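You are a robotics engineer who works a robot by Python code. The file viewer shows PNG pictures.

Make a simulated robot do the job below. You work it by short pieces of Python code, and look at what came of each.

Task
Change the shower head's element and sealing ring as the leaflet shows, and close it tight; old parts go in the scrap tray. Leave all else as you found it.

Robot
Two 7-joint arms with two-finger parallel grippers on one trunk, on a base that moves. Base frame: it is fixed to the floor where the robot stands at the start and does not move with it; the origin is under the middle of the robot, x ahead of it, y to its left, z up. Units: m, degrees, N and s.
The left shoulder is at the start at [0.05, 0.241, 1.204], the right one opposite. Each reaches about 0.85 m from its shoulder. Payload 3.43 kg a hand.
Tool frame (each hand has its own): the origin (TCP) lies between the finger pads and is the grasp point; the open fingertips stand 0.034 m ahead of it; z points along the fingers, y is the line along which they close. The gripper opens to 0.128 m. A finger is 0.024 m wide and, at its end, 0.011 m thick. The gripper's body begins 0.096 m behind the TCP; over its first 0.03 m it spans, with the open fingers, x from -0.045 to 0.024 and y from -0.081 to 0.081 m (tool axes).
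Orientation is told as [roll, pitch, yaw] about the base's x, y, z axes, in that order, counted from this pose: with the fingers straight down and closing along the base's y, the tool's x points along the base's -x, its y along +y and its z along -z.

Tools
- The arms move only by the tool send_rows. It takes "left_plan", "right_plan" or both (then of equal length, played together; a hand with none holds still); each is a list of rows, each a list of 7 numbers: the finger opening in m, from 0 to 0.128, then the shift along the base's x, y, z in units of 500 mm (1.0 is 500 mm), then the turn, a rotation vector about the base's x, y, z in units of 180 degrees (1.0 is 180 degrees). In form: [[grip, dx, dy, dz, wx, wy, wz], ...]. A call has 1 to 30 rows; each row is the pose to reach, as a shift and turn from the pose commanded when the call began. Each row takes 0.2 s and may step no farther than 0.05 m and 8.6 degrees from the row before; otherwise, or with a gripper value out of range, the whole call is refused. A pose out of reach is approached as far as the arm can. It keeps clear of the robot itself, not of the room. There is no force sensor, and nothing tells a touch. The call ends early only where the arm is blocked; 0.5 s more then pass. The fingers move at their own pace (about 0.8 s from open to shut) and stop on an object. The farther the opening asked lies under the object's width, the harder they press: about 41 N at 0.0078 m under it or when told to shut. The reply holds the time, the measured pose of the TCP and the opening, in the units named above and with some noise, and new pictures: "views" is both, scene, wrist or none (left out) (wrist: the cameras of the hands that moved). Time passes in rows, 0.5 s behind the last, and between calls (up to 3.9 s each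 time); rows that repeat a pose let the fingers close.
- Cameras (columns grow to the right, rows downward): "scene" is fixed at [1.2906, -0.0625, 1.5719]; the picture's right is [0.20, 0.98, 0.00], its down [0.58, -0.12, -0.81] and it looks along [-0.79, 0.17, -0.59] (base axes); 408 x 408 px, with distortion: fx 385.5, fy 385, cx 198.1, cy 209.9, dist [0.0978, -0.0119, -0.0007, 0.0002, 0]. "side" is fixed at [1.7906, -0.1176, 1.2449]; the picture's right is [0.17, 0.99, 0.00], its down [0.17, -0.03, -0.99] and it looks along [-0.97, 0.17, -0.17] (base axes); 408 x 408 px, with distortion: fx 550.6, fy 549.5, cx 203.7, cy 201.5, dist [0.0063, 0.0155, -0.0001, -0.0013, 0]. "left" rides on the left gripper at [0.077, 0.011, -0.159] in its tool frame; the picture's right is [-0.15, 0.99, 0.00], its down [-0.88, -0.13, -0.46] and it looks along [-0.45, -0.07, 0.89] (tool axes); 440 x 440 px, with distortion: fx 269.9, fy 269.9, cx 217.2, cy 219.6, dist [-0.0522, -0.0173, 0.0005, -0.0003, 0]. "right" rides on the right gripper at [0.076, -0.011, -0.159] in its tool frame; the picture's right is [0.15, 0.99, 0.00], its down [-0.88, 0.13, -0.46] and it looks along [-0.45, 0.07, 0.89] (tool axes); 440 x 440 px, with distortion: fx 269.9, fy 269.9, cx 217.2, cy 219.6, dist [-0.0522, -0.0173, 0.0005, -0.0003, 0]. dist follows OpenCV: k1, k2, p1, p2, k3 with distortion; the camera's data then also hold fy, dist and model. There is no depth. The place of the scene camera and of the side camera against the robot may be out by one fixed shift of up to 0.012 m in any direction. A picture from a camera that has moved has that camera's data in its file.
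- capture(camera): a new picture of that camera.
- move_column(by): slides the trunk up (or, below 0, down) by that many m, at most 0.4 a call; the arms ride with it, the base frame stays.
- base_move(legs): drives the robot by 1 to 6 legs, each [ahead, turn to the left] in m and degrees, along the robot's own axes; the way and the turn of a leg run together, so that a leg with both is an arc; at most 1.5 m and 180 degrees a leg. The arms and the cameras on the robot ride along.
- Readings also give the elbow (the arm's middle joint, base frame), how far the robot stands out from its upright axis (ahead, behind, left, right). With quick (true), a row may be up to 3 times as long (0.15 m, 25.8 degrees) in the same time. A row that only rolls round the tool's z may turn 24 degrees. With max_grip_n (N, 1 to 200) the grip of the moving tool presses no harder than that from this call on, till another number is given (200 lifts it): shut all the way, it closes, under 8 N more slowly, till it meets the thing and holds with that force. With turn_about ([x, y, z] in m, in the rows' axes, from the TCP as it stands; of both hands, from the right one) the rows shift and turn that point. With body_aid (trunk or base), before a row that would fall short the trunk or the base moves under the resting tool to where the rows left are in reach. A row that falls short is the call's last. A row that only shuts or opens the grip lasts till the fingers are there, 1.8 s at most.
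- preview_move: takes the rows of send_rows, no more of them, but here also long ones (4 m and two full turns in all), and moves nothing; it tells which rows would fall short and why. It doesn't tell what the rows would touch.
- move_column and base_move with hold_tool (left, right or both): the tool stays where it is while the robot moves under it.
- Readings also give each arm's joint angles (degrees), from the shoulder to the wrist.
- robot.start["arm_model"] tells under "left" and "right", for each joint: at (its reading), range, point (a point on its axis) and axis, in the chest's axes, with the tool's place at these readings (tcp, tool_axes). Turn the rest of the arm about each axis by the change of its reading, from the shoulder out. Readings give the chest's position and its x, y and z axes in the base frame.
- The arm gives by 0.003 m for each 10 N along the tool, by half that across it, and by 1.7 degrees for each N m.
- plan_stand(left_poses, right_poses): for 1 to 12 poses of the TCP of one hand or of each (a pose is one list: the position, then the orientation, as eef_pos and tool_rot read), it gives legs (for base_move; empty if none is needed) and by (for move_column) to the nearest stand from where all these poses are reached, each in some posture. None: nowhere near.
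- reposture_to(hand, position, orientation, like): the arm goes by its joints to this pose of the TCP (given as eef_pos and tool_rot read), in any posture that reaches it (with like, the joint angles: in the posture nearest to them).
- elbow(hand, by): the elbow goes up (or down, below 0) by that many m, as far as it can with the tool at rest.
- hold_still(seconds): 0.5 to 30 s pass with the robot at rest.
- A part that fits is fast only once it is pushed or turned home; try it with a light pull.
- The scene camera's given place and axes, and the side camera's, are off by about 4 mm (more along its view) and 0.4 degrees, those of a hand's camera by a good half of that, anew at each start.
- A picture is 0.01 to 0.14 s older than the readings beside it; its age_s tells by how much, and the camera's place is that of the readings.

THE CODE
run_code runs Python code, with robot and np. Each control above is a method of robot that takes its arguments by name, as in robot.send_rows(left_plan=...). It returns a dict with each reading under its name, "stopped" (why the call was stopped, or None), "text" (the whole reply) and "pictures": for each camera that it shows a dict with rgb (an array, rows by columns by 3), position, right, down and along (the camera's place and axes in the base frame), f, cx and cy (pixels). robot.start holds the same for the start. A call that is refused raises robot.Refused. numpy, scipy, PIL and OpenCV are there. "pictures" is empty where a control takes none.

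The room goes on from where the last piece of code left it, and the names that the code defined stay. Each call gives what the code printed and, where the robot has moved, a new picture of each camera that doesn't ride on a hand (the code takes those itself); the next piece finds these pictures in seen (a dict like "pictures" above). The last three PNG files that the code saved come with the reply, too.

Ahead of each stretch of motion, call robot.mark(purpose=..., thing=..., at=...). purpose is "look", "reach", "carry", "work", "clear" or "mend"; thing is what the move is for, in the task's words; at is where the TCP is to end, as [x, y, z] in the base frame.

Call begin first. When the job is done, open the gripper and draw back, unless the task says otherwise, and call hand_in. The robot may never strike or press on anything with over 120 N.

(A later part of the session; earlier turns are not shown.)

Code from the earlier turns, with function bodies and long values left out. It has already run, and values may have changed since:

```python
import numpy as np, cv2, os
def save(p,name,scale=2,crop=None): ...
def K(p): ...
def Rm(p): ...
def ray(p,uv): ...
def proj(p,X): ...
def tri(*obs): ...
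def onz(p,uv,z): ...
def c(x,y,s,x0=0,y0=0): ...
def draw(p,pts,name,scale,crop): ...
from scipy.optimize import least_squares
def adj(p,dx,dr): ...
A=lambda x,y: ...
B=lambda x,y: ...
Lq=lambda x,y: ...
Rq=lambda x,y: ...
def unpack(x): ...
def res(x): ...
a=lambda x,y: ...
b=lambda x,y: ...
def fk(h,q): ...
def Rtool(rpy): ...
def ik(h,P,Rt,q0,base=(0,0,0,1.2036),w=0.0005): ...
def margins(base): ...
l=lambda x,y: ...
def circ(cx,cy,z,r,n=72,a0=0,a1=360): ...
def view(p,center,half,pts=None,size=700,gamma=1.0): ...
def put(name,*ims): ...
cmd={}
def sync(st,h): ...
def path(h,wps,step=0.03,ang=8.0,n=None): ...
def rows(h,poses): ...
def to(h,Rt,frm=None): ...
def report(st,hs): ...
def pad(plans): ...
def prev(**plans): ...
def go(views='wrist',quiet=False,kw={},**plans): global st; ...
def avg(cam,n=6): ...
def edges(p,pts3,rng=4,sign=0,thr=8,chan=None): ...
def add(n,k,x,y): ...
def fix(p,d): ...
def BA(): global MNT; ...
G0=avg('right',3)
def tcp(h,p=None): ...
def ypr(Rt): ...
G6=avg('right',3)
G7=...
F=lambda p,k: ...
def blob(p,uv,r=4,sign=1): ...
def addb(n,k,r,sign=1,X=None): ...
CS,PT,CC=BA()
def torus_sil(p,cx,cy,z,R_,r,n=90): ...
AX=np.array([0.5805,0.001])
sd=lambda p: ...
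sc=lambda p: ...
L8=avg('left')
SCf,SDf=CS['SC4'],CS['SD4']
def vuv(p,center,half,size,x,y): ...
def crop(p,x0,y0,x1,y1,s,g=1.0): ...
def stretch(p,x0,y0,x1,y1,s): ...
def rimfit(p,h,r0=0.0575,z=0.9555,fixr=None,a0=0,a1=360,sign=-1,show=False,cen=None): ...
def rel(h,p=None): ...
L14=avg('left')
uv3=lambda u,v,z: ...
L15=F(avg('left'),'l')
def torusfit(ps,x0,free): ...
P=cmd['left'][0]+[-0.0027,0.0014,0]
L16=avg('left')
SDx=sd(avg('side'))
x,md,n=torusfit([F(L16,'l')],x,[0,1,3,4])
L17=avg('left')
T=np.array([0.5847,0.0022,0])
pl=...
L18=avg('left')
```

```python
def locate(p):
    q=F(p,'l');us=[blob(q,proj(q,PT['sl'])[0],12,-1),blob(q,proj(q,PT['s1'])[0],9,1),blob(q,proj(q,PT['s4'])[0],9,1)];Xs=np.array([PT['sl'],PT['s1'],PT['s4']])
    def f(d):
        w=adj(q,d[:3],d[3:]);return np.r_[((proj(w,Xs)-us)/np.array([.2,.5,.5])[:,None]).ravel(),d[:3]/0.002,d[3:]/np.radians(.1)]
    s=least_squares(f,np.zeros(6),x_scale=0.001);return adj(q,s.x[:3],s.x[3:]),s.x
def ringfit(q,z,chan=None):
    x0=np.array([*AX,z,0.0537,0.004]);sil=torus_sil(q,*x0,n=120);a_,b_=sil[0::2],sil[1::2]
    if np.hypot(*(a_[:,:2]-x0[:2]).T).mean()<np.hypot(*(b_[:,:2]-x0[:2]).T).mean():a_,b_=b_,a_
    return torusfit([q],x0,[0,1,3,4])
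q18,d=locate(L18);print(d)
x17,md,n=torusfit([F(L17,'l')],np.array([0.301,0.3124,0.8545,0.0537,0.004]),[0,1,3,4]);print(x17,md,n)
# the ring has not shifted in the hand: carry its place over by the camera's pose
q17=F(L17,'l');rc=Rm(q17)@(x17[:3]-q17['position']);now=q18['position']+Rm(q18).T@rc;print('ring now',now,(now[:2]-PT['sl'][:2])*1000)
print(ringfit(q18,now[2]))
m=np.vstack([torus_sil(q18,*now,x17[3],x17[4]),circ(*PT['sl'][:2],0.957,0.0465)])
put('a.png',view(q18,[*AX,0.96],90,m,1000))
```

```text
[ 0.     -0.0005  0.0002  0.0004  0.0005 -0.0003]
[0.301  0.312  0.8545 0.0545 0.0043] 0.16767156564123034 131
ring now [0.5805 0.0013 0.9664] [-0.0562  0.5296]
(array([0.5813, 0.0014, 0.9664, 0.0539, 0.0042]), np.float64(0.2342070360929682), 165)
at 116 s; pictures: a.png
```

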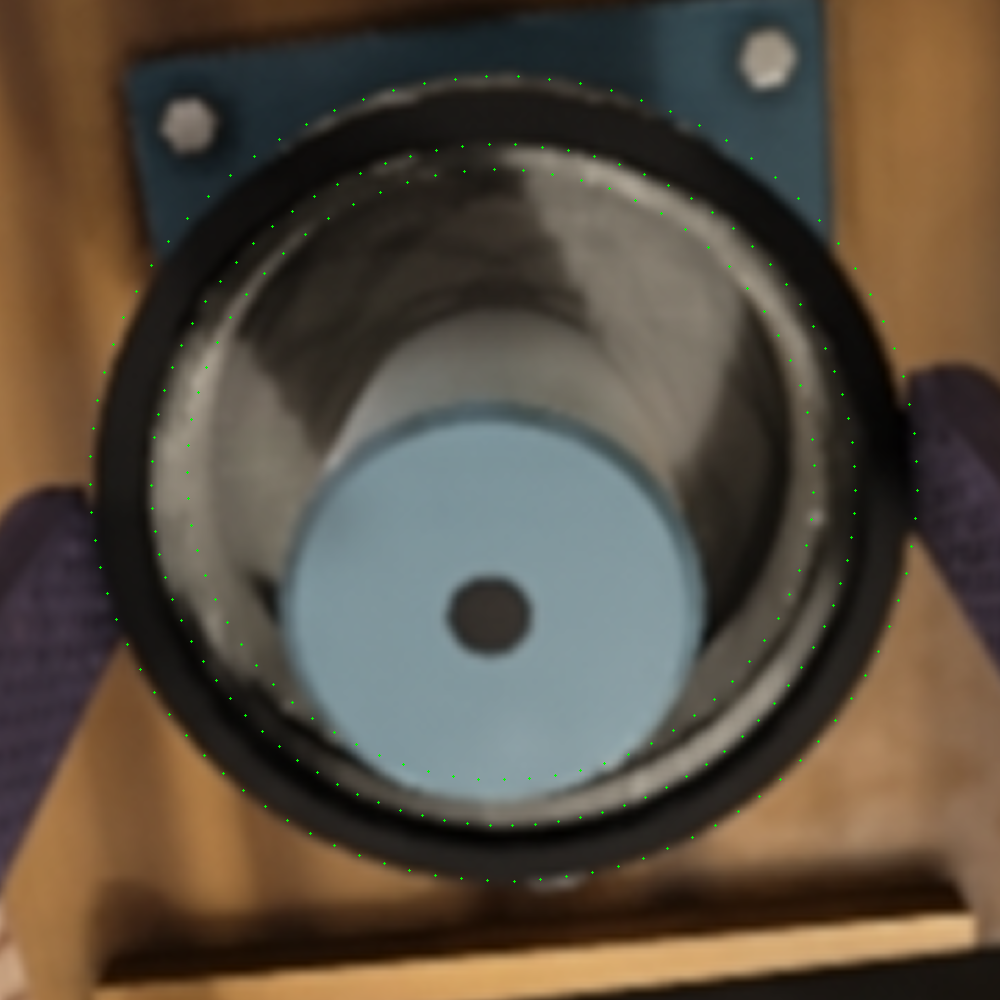

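```python
robot.mark(purpose='work',thing="new sealing ring",at=[0.5835,0.002,0.991])
P=cmd['left'][0]+[-0.0003,-0.0005,0];P[2]=0.9875
go(left=path('left',[(P,None,None,4)]))
L19=avg('left');print(tcp('left',L19)[0])
q19,d=locate(L19);now=q19['position']+Rm(q19).T@rc;print('ring now',now,(now[:2]-PT['sl'][:2])*1000,ringfit(q19,now[2]))
put('a.png',crop(L18,110,90,330,290,3,.7),crop(L19,110,90,330,290,3,.7))
put('b.png',view(SDf,[*AX,0.96],32,None,700),view(sd(avg('side')),[*AX,0.96],32,None,700))
put('c.png',view(SCf,[*AX,0.96],32,None,700),view(sc(avg('scene')),[*AX,0.96],32,None,700))
```

```text
left t 117.6 [0.5826 0.0039 0.9922] [-0.1, 7.0, 22.1] w 0.113 err mm [-1.8  2.2  4.7] deg [-0.1 -0.   0.1] q [102.1, 6.5, -103.0, 71.9, 112.1, -84.6, 76.2] chest z 1.1957
[0.5842 0.0038 0.9922]
ring now [0.5806 0.0015 0.9588] [0.0215 0.6968] (array([0.5814, 0.0014, 0.9588, 0.0541, 0.004 ]), np.float64(0.3095617845856149), 180)
at 118 s; pictures: scene, side, a.png, b.png, c.png
```

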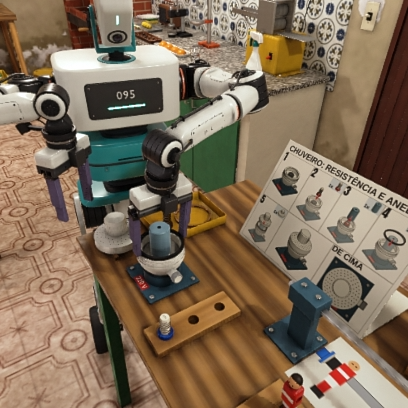

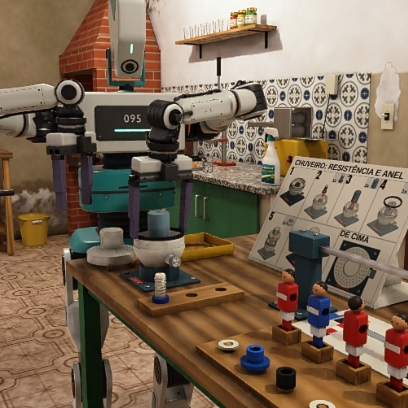

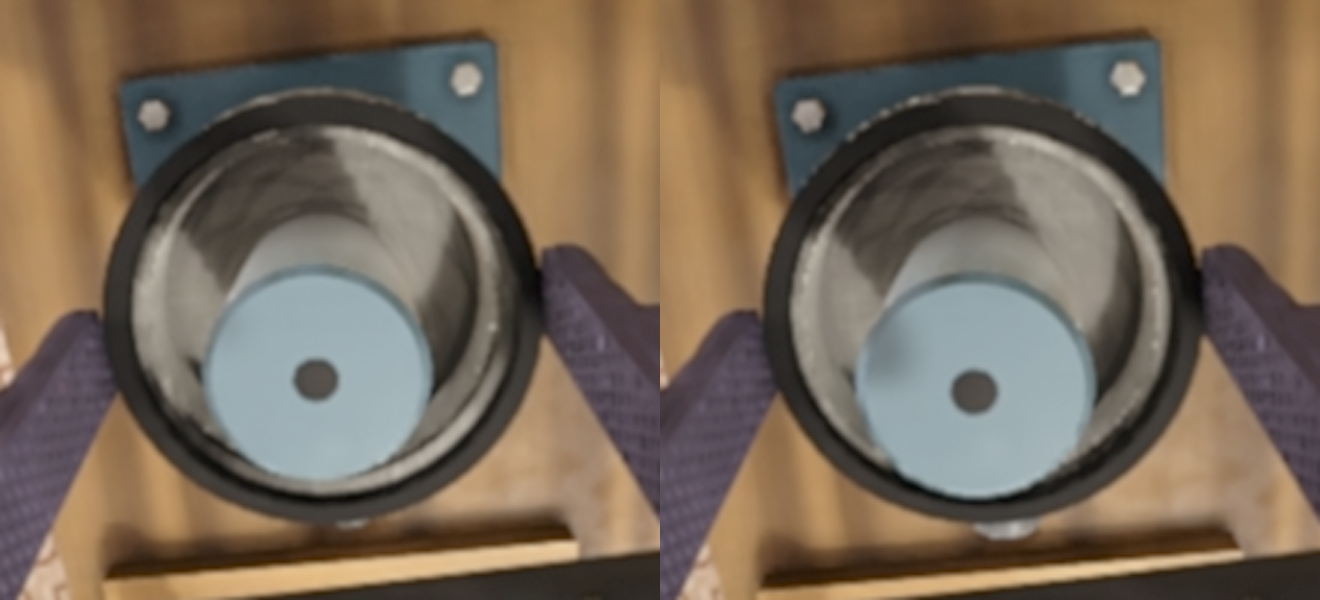

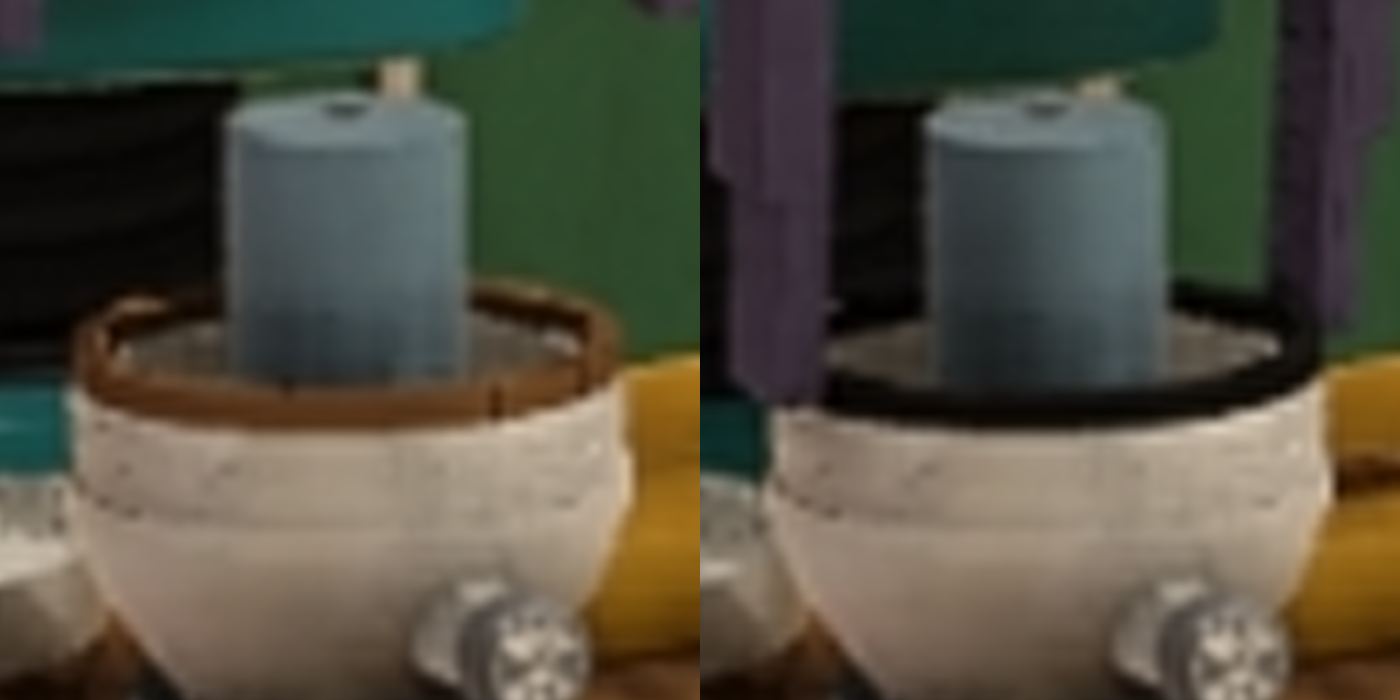

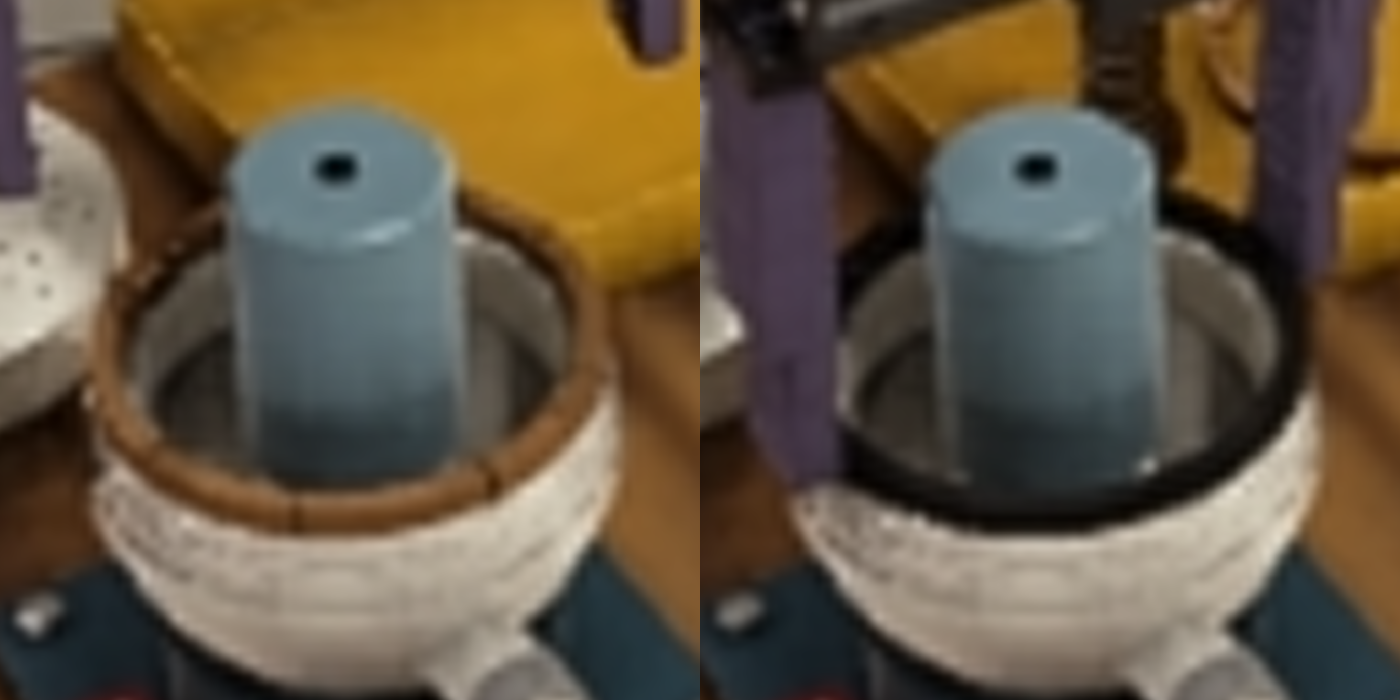

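```python
P2=P.copy();P2[2]=0.9935;P2[1]+=0.001
go(left=path('left',[(P2,None,None,3)]))
L20=avg('left');print(tcp('left',L20)[0])
q20,d=locate(L20);now=q20['position']+Rm(q20).T@rc;print('ring now',now)
put('a.png',crop(L19,110,90,330,290,3,.7),crop(L20,110,90,330,290,3,.7))
put('b.png',view(SDf,[*AX,0.96],32,None,700),view(sd(avg('side')),[*AX,0.96],32,None,700))
```

```text
left t 118.5 [0.5831 0.0015 0.995 ] [-0.1, 7.0, 22.1] w 0.113 err mm [-1.3 -1.2  1.5] deg [-0.1 -0.   0.1] q [102.3, 6.7, -102.7, 72.2, 112.2, -84.9, 76.4] chest z 1.197
[0.5831 0.0038 0.9942]
ring now [0.5805 0.0015 0.961 ]
at 119 s; pictures: scene, side, a.png, b.png
```

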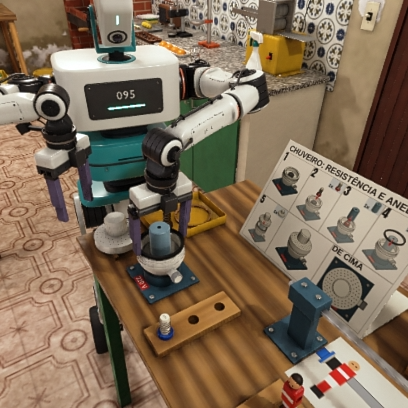

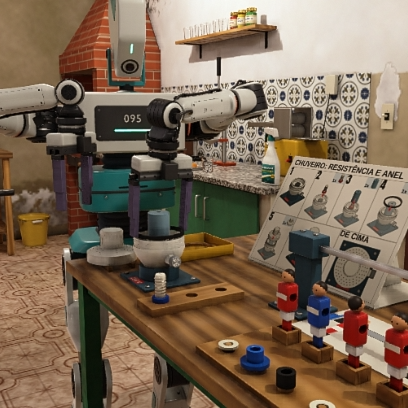

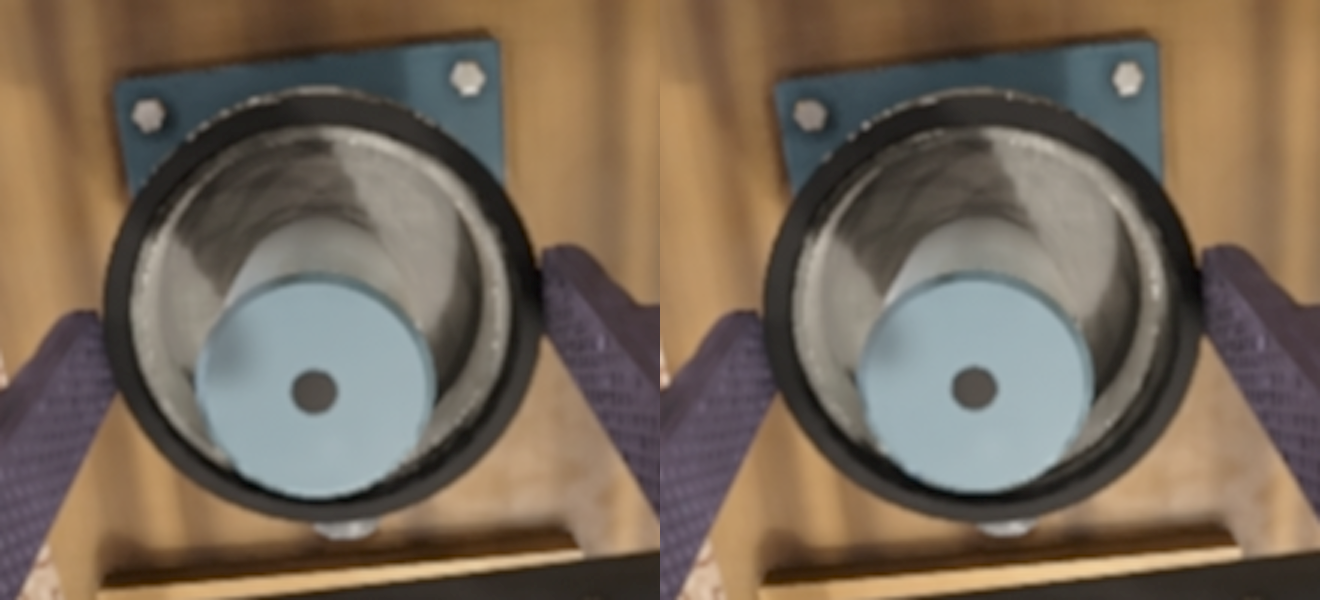

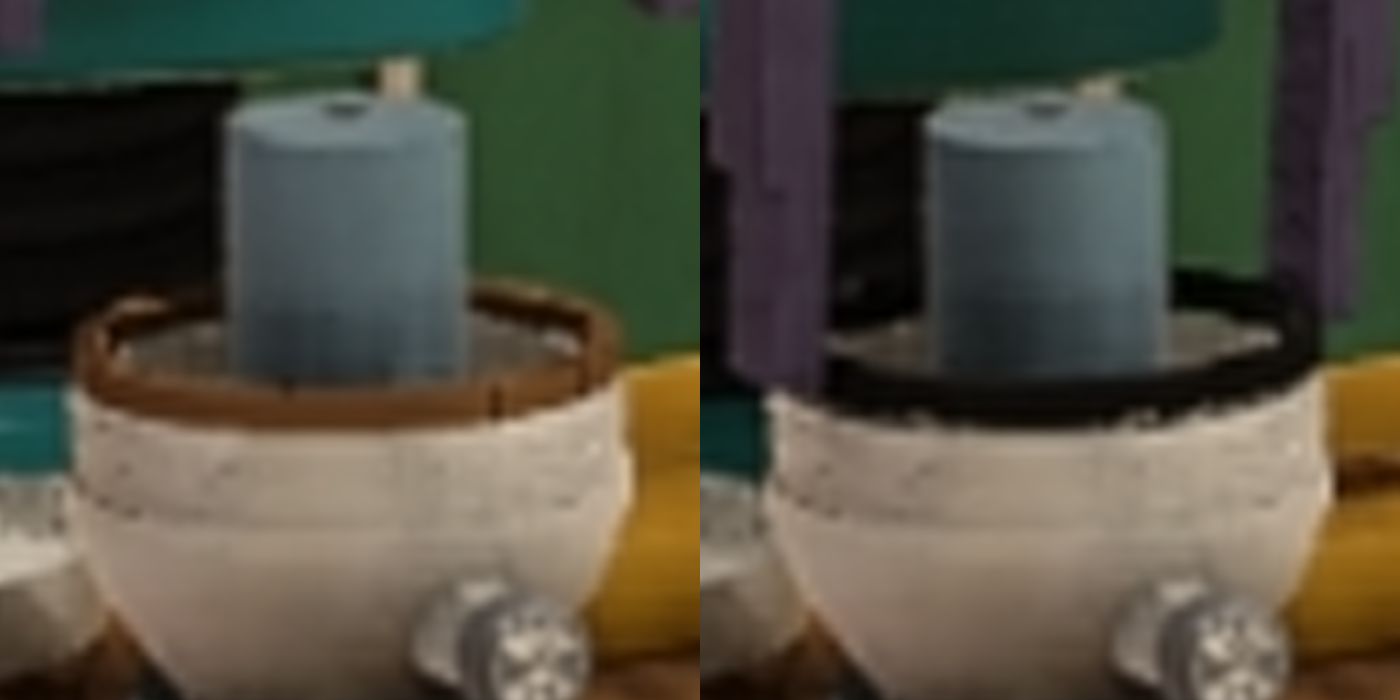

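```python
P3=P2.copy();P3[2]=0.9835
go(left=path('left',[(P3,None,None,4)]))
L21=avg('left');print(tcp('left',L21)[0])
q21,d=locate(L21);now=q21['position']+Rm(q21).T@rc;print('ring now',now)
put('a.png',crop(L19,110,90,330,290,3,.7),crop(L21,110,90,330,290,3,.7))
SD21=sd(avg('side',12))
put('b.png',view(SDf,[*AX,0.96],32,None,700),view(SD21,[*AX,0.96],32,None,700))
```

```text
left t 119.5 [0.5831 0.0037 0.9911] [-0.1, 6.9, 22.1] w 0.113 err mm [-1.3  1.   7.6] deg [-0.1 -0.1  0.1] q [101.9, 6.7, -102.7, 72.1, 111.7, -84.7, 76.3] chest z 1.1959
[0.5829 0.004  0.991 ]
ring now [0.5809 0.0023 0.9579]
at 120 s; pictures: scene, side, a.png, b.png
```

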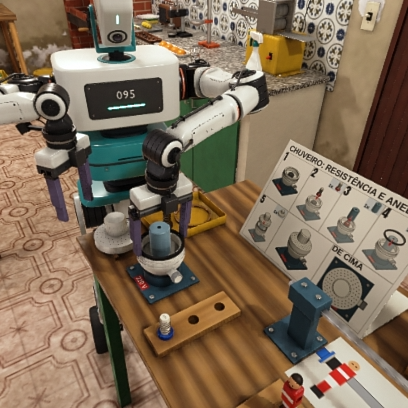

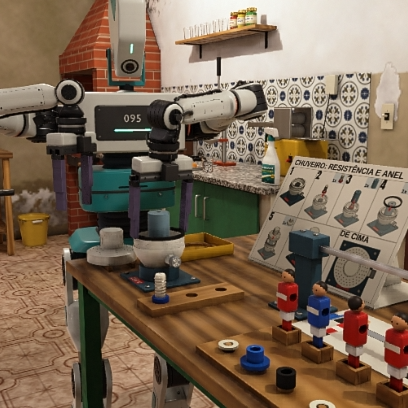

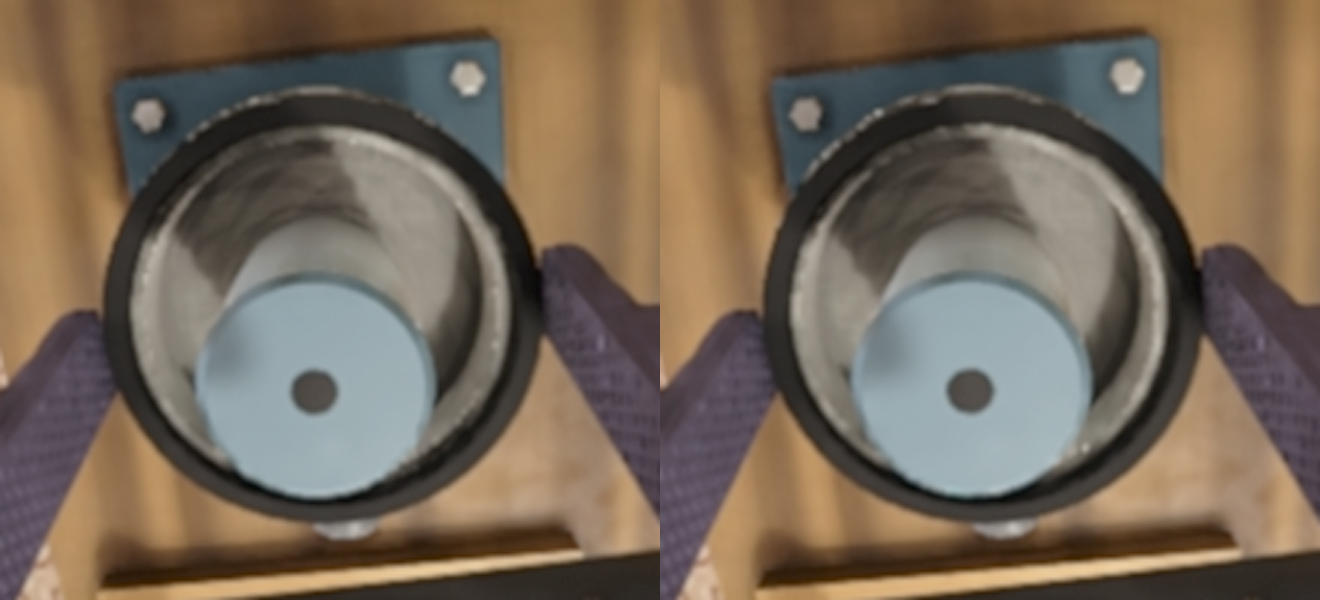

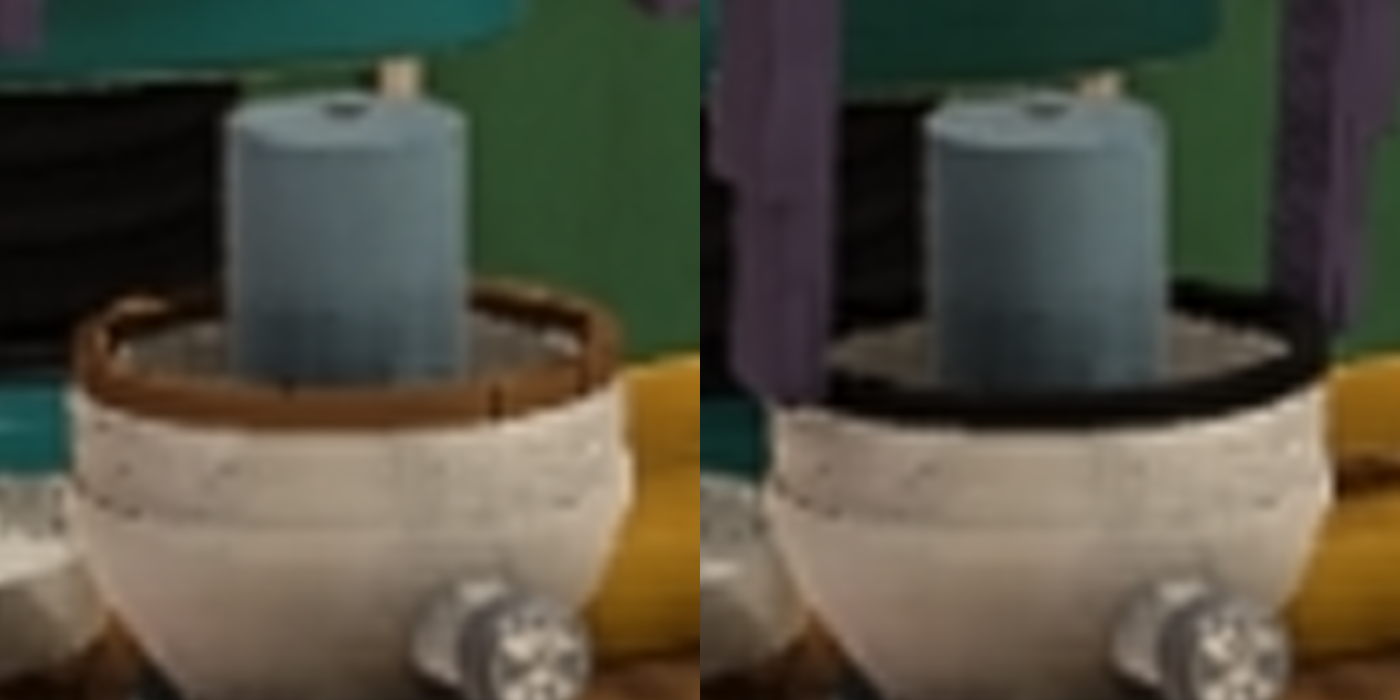

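```python
for nm,p in(('L8',L8),('L14',L14)):
    q,d=locate(p);e=edges(q,circ(*AX,0.9555,0.0572,120),rng=4,sign=-1,thr=12);Pp=np.array([onz(q,u,0.9555) for u in e])
    s=least_squares(lambda x:(np.hypot(Pp[:,0]-x[0],Pp[:,1]-x[1])-x[2])*1000,[*AX,0.057],loss='cauchy',f_scale=.3);print(nm,s.x)
print(ringfit(q21,0.959))
P4=P3+[-0.0004,-0.0014,0];P4[2]=0.9925;P5=P4.copy();P5[2]=0.9897
Pu=P3.copy();Pu[2]=0.9915
go(left=path('left',[(Pu,None,None,1),(P4,None,None,1),(P5,None,None,2)]))
L22=avg('left');q22,d=locate(L22);now=q22['position']+Rm(q22).T@rc;print('ring now',now,ringfit(q22,0.959))
put('b.png',view(SDf,[*AX,0.96],32,None,700),view(sd(avg('side',12)),[*AX,0.96],32,None,700))
put('a.png',view(q22,[*AX,0.96],90,None,900,.7))
```

```text
L8 [0.5809 0.0006 0.0575]
L14 [0.5808 0.0008 0.0575]
(array([0.5815, 0.0021, 0.959 , 0.0538, 0.004 ]), np.float64(0.36162610768369646), 179)
left t 120.5 [0.5839 0.0014 0.992 ] [-0.1, 7.0, 22.1] w 0.113 err mm [-0.1  0.1  2.3] deg [-0.1 -0.   0.1] q [101.9, 6.6, -102.5, 72.2, 111.7, -84.8, 76.5] chest z 1.1962
ring now [0.5805 0.0007 0.9588] (array([0.5813, 0.0008, 0.959 , 0.0541, 0.004 ]), np.float64(0.23778047237445069), 180)
at 121 s; pictures: scene, side, b.png, a.png
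```

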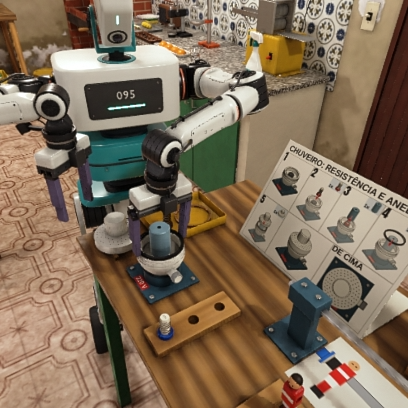

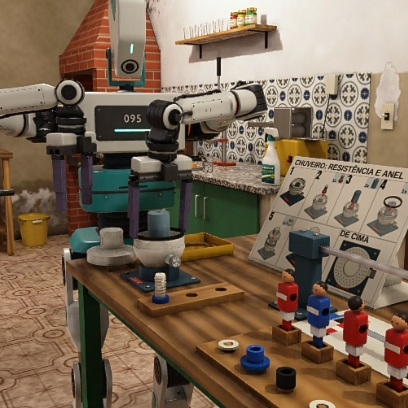

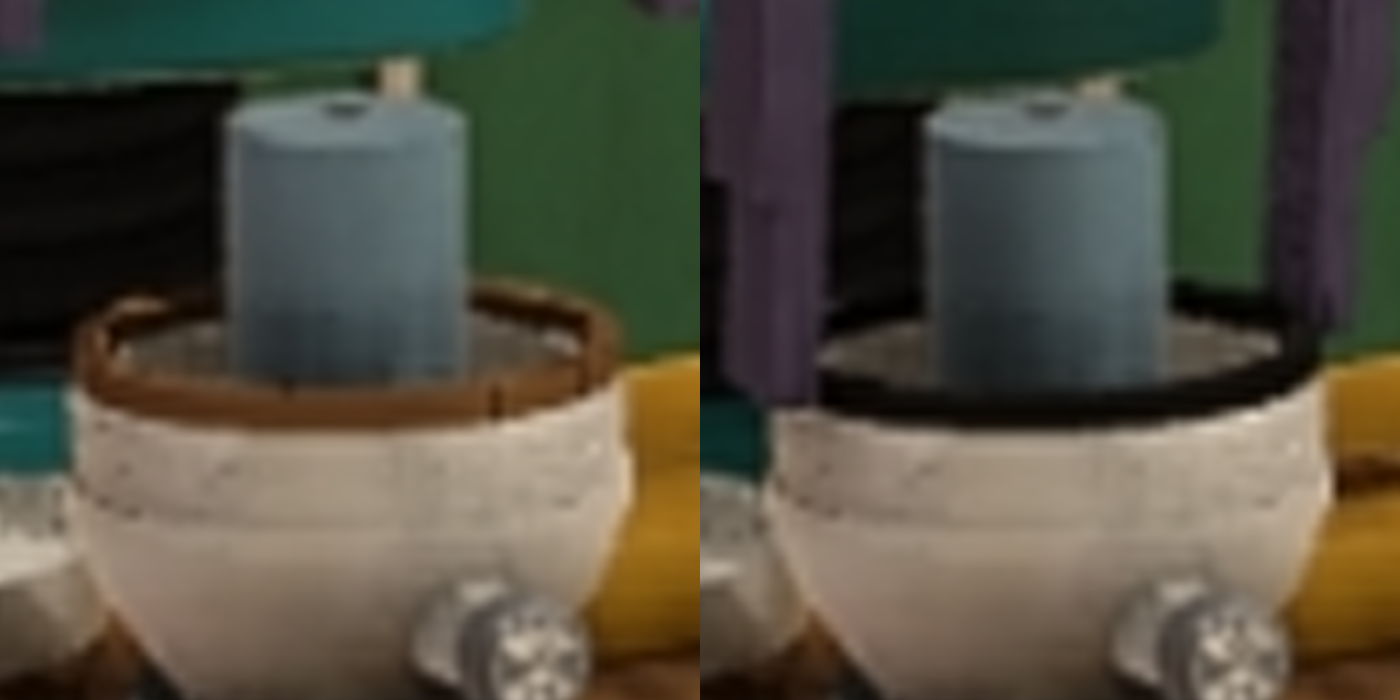

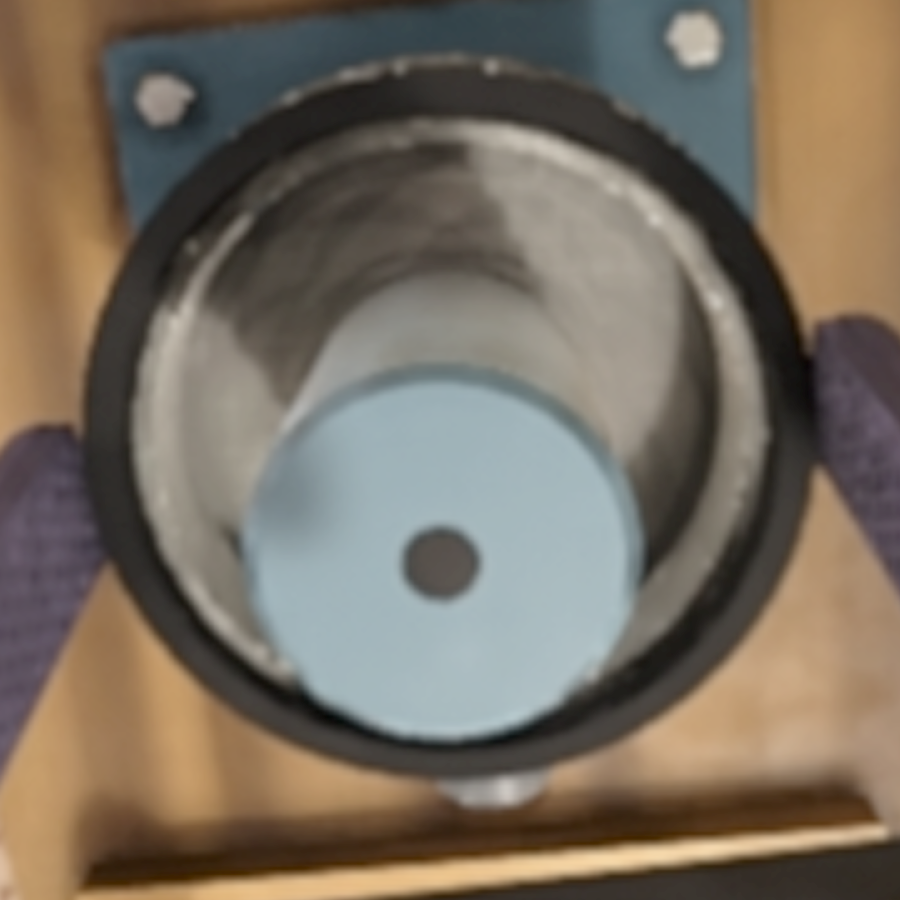

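```python
robot.mark(purpose='clear',thing="new sealing ring",at=[0.47,0.24,1.13])
Pa=P5.copy();Pa[2]=0.9907
go(kw=dict(max_grip_n=200),left=path('left',[(Pa,None,None,1),(None,None,0.128,1),([Pa[0],Pa[1],1.065],None,None,3)]))
L23=avg('left');q23,d=locate(L23);print(ringfit(q23,0.9595))
SD23=sd(avg('side',12));SC23=sc(avg('scene',12))
put('b.png',view(SDf,[*AX,0.96],32,None,700),view(SD23,[*AX,0.96],32,None,700))
put('c.png',view(SCf,[*AX,0.96],32,None,700),view(SC23,[*AX,0.96],32,None,700))
put('a.png',view(CS['L4'],[*AX,0.96],70,None,700,.8),view(q23,[*AX,0.96],70,None,700,.8))
Rw=F(avg('right'),'r')
def capfit(q,cen,z,fixr=0.0628):
    e=edges(q,circ(*cen,z,fixr,120),rng=5,sign=-1,thr=15);o=q['position'];D=np.array([ray(q,u)[1] for u in e])
    def f(x):
        P=o+D*((x[2]-o[2])/D[:,2])[:,None];return (np.hypot(P[:,0]-x[0],P[:,1]-x[1])-fixr)*1000
    s=least_squares(f,[*cen,z],loss='cauchy',f_scale=.3);return s.x,np.median(np.abs(s.fun)).round(2),len(e)
print(capfit(Rw,[0.424,-0.105],0.885),capfit(CS['R5'],[0.424,-0.105],0.885),capfit(CS['R6'],[0.424,-0.105],0.885))
```

```text
left t 122.4 [0.5806 0.0025 1.0658] [-0.1, 7.0, 22.1] w 0.1283 err mm [-3.4  1.2  0.8] deg [-0.1 -0.   0.1] q [108.2, 6.4, -98.7, 69.6, 116.1, -91.9, 75.8] chest z 1.1974
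(array([ 0.5805, -0.    ,  0.9595,  0.0536,  0.0039]), np.float64(0.3366529655099487), 180)
(array([ 0.424 , -0.1024,  0.8837]), np.float64(0.17), 103) (array([ 0.4242, -0.1044,  0.883 ]), np.float64(0.07), 118) (array([ 0.4243, -0.1037,  0.8838]), np.float64(0.18), 120)
at 122 s; pictures: scene, side, b.png, c.png, a.png
```

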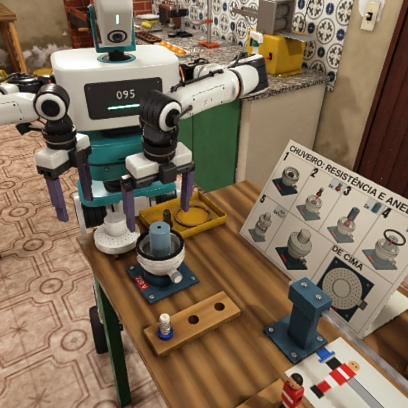

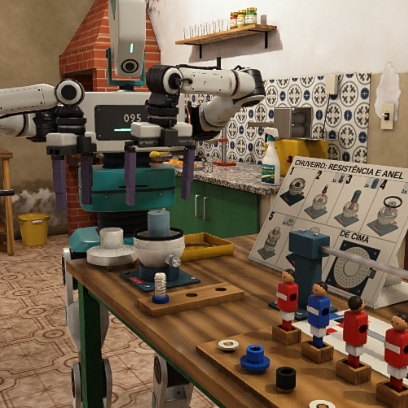

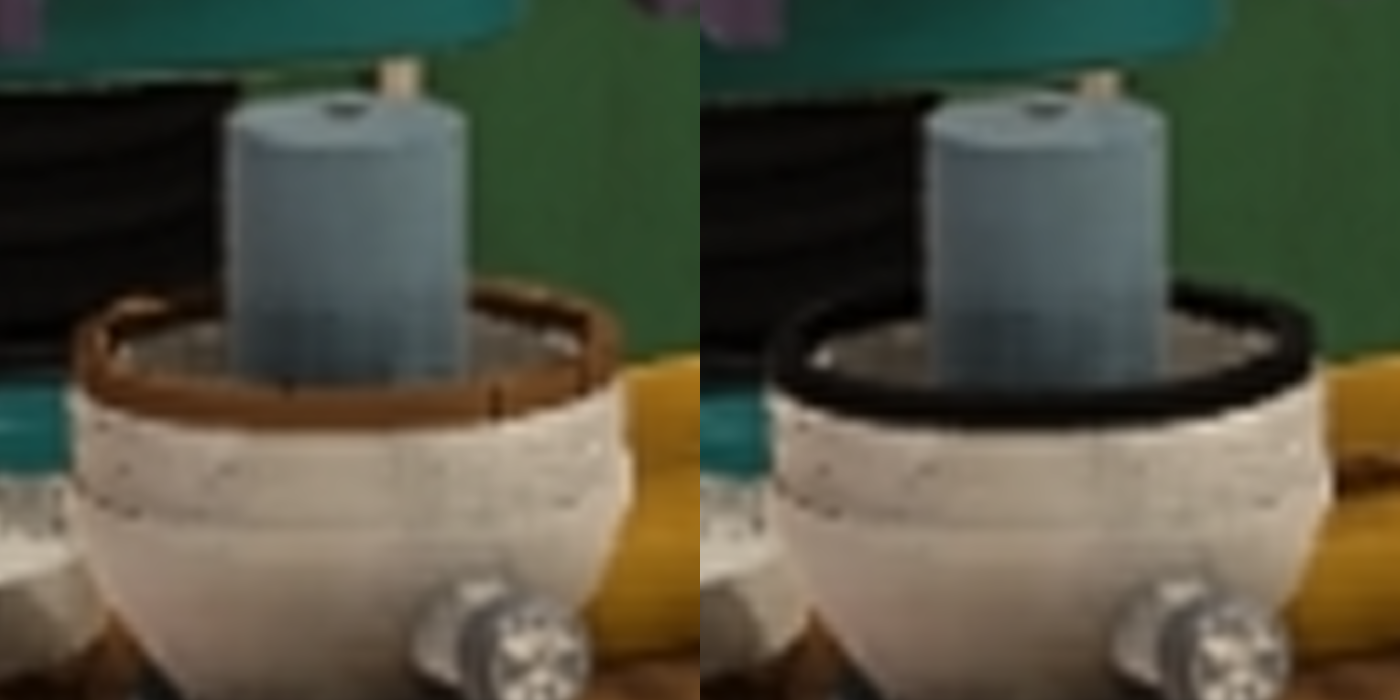

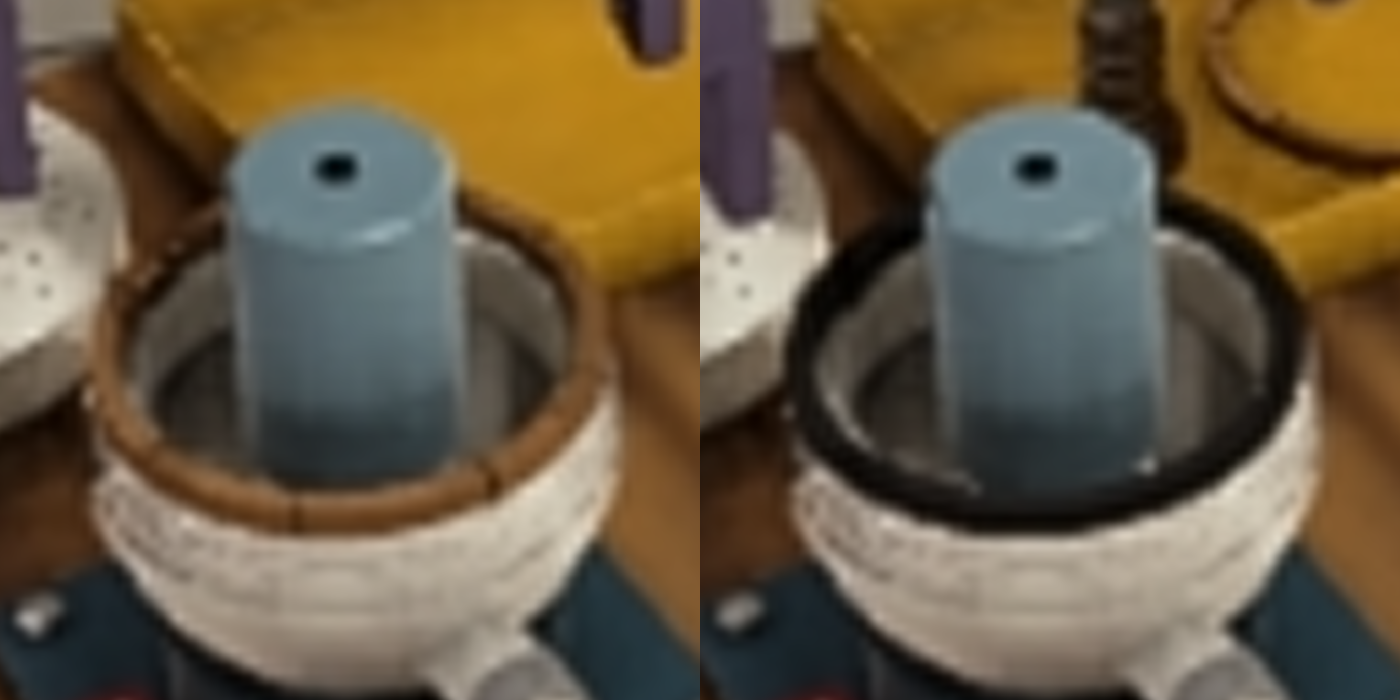

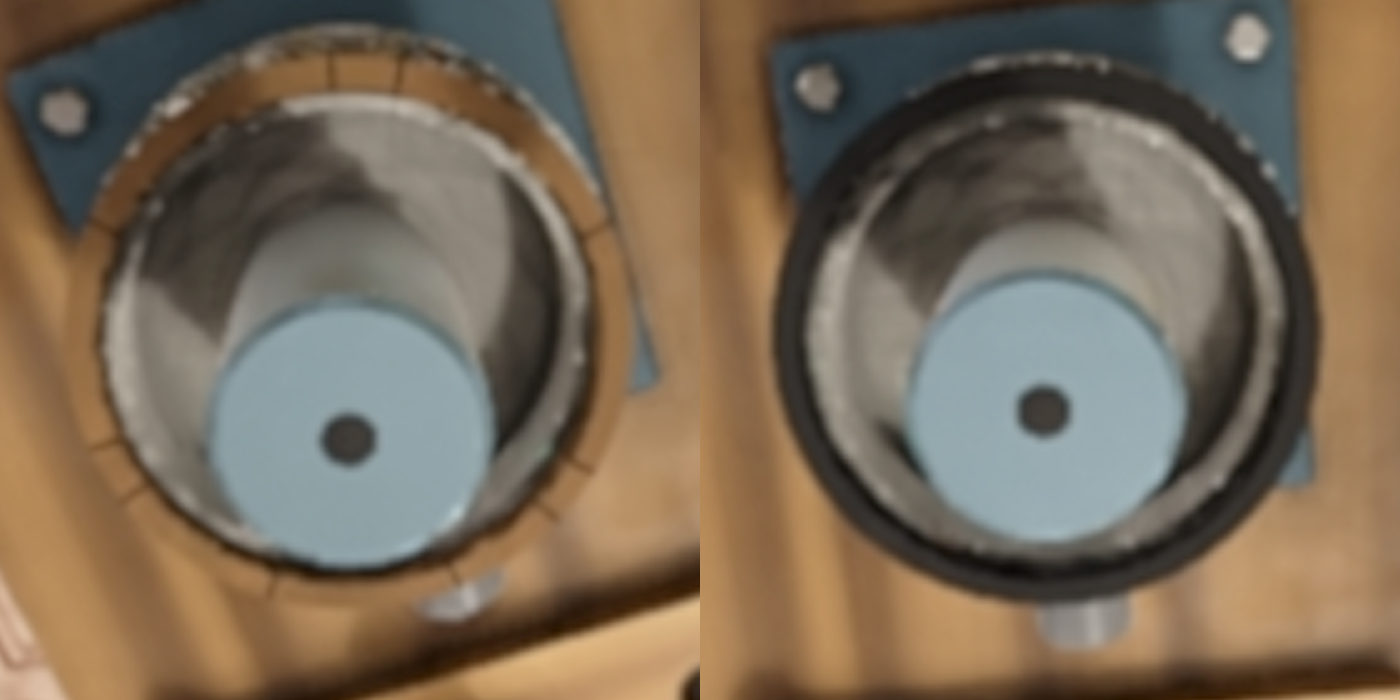

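```python
CAP=np.array([0.4240,-0.1043])
robot.mark(purpose='reach',thing="shower head's cap",at=[*CAP,0.935])
rv=to('left',Rtool([0,0,8]))
pl=path('left',[([0.56,0.05,1.10],rv*.3,None,2),([0.45,0.21,1.15],rv*.7,None,5)])
pr=path('right',[([0.46,-0.18,1.035],None,None,1),([0.428,-0.112,1.0],[0,0,5],0.08,3),([*CAP,0.975],None,None,1),([*CAP,0.935],None,None,2)])
prev(left=pl,right=pr)
go(left=pl,right=pr)
R20=avg('right');q=F(R20,'r');x=capfit(q,CAP,0.8835);Pq=tcp('right',R20)[0];print(x,Pq,(x[0]-Pq)*1000)
for nm,p,z in(('G6',G6,0.9735),('G7',G7,0.979),('G0',G0,0.9666)):
    x=capfit(F(p,'r'),AX,z);Pq,Rq_=tcp('right',p);print(nm,x,(x[0]-Pq)*1000,Rq_.T@(x[0]-Pq)*1000)
put('a.png',crop(R20,110,80,330,290,3),crop(G6,110,80,330,290,3))
```

```text
every row is in reach
left t 124.3 [0.4506 0.2123 1.149 ] [-0.2, -0.1, 8.3] w 0.1283 err mm [ 0.6  2.3 -1. ] deg [-0.2 -0.1  0.3] q [121.5, 51.4, -91.9, 111.7, 117.1, -103.2, 63.2] chest z 1.1974
right t 124.3 [ 0.4247 -0.1023  0.9328] [0.0, 0.0, 60.0] w 0.0804 err mm [ 0.7  2.  -2.2] deg [-0. -0. -0.] q [87.6, 31.8, -93.7, 129.0, -94.8, 87.6, -134.5] chest z 1.1974
(array([ 0.424 , -0.1035,  0.8835]), np.float64(0.12), 101) [ 0.4245 -0.1026  0.9342] [ -0.5172  -0.8632 -50.6187]
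G6 (array([0.5803, 0.0019, 0.9721]), np.float64(0.13), 100) [  0.0351   1.4837 -52.9116] [-1.3045  0.6624 52.9122]
G7 (array([0.5801, 0.0022, 0.9774]), np.float64(0.13), 99) [ -0.343   -1.3176 -52.2195] [-1.242   0.5727 52.2194]
G0 (array([0.5794, 0.0012, 0.9648]), np.float64(0.11), 100) [ -0.619   -0.9987 -52.7918] [ 0.7015  0.5829 52.797 ]
at 124 s; pictures: scene, side, a.png
```

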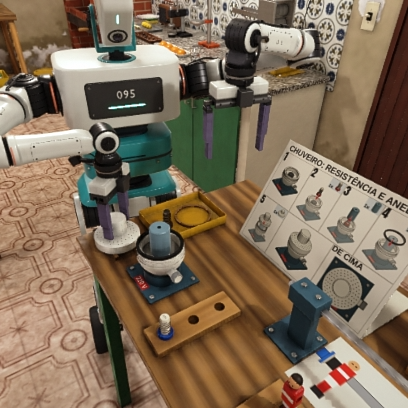

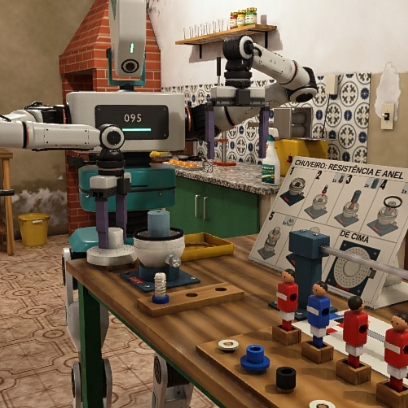

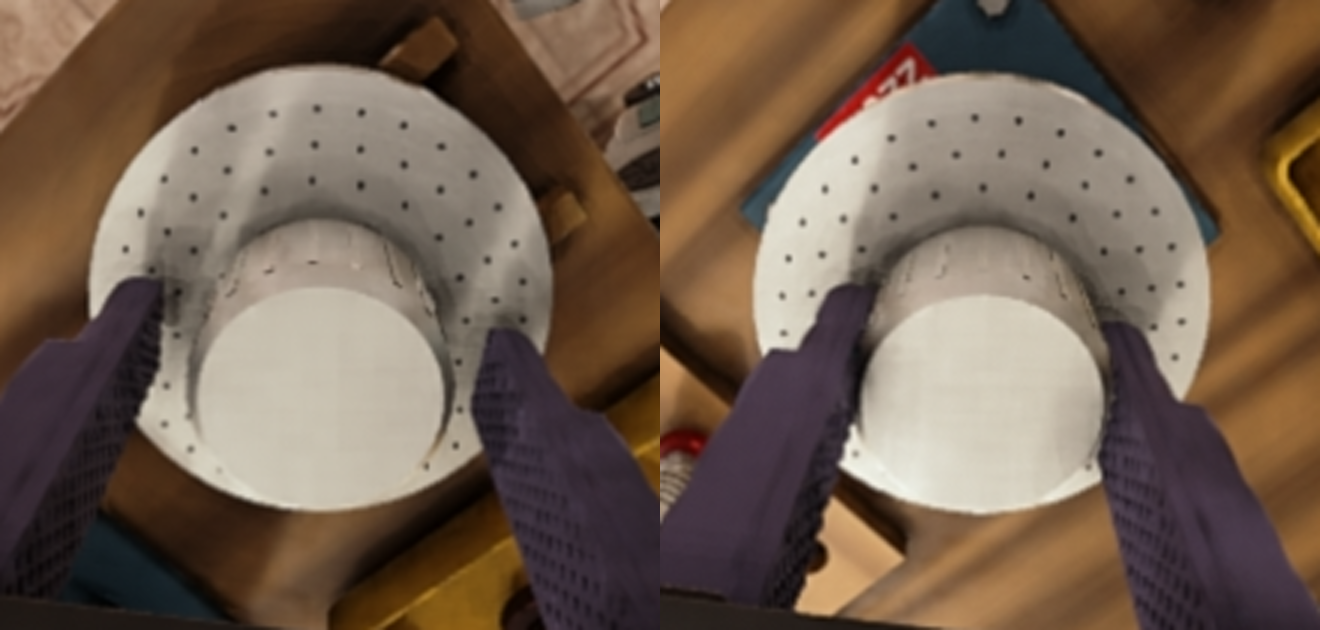

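```python
Pg=cmd['right'][0]+[-0.0004,-0.0017,0.0012]
go(views='none',right=path('right',[(Pg,None,0.066,1),(None,None,0.0,1)]))
robot.mark(purpose='carry',thing="shower head's cap",at=[*AX,1.026])
p=path('right',[(Pg+[0,0,0.03],None,None,2),([0.435,-0.098,1.04],None,None,2),([0.48,-0.068,1.10],None,None,2),([0.55,-0.02,1.112],None,None,3),([*AX,1.108],None,None,2),([*AX,1.096],None,None,1)])
prev(right=p)
go(right=p)
R21=avg('right');q=F(R21,'r');x=capfit(q,AX,1.043);Pq,Rq_=tcp('right',R21);print(x,Pq,Rq_.T@(x[0]-Pq)*1000)
put('a.png',crop(R21,80,40,360,300,3),crop(G6,80,40,360,300,3))
put('b.png',view(sd(avg('side')),[*AX,1.0],42,None,700),view(sc(avg('scene')),[*AX,1.0],42,None,700))
```

```text
right t 125.4 [ 0.4242 -0.1046  0.9343] [0.0, 0.0, 60.0] w 0.0568 err mm [ 0.6  1.4 -1.9] deg [-0. -0. -0.] q [87.7, 32.4, -93.5, 129.5, -94.6, 87.6, -134.6] chest z 1.1974
every row is in reach
right t 128.3 [0.5807 0.0032 1.0954] [-0.1, -0.1, 60.1] w 0.0568 err mm [ 0.2  2.2 -0.6] deg [ 0.  -0.1  0.1] q [102.5, 9.6, -82.8, 76.8, -80.1, 101.8, -162.9] chest z 1.1978
(array([0.5824, 0.004 , 1.0434]), np.float64(0.13), 100) [0.5819 0.0022 1.0954] [-1.833   0.6767 51.9985]
at 128 s; pictures: scene, side, a.png, b.png
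```

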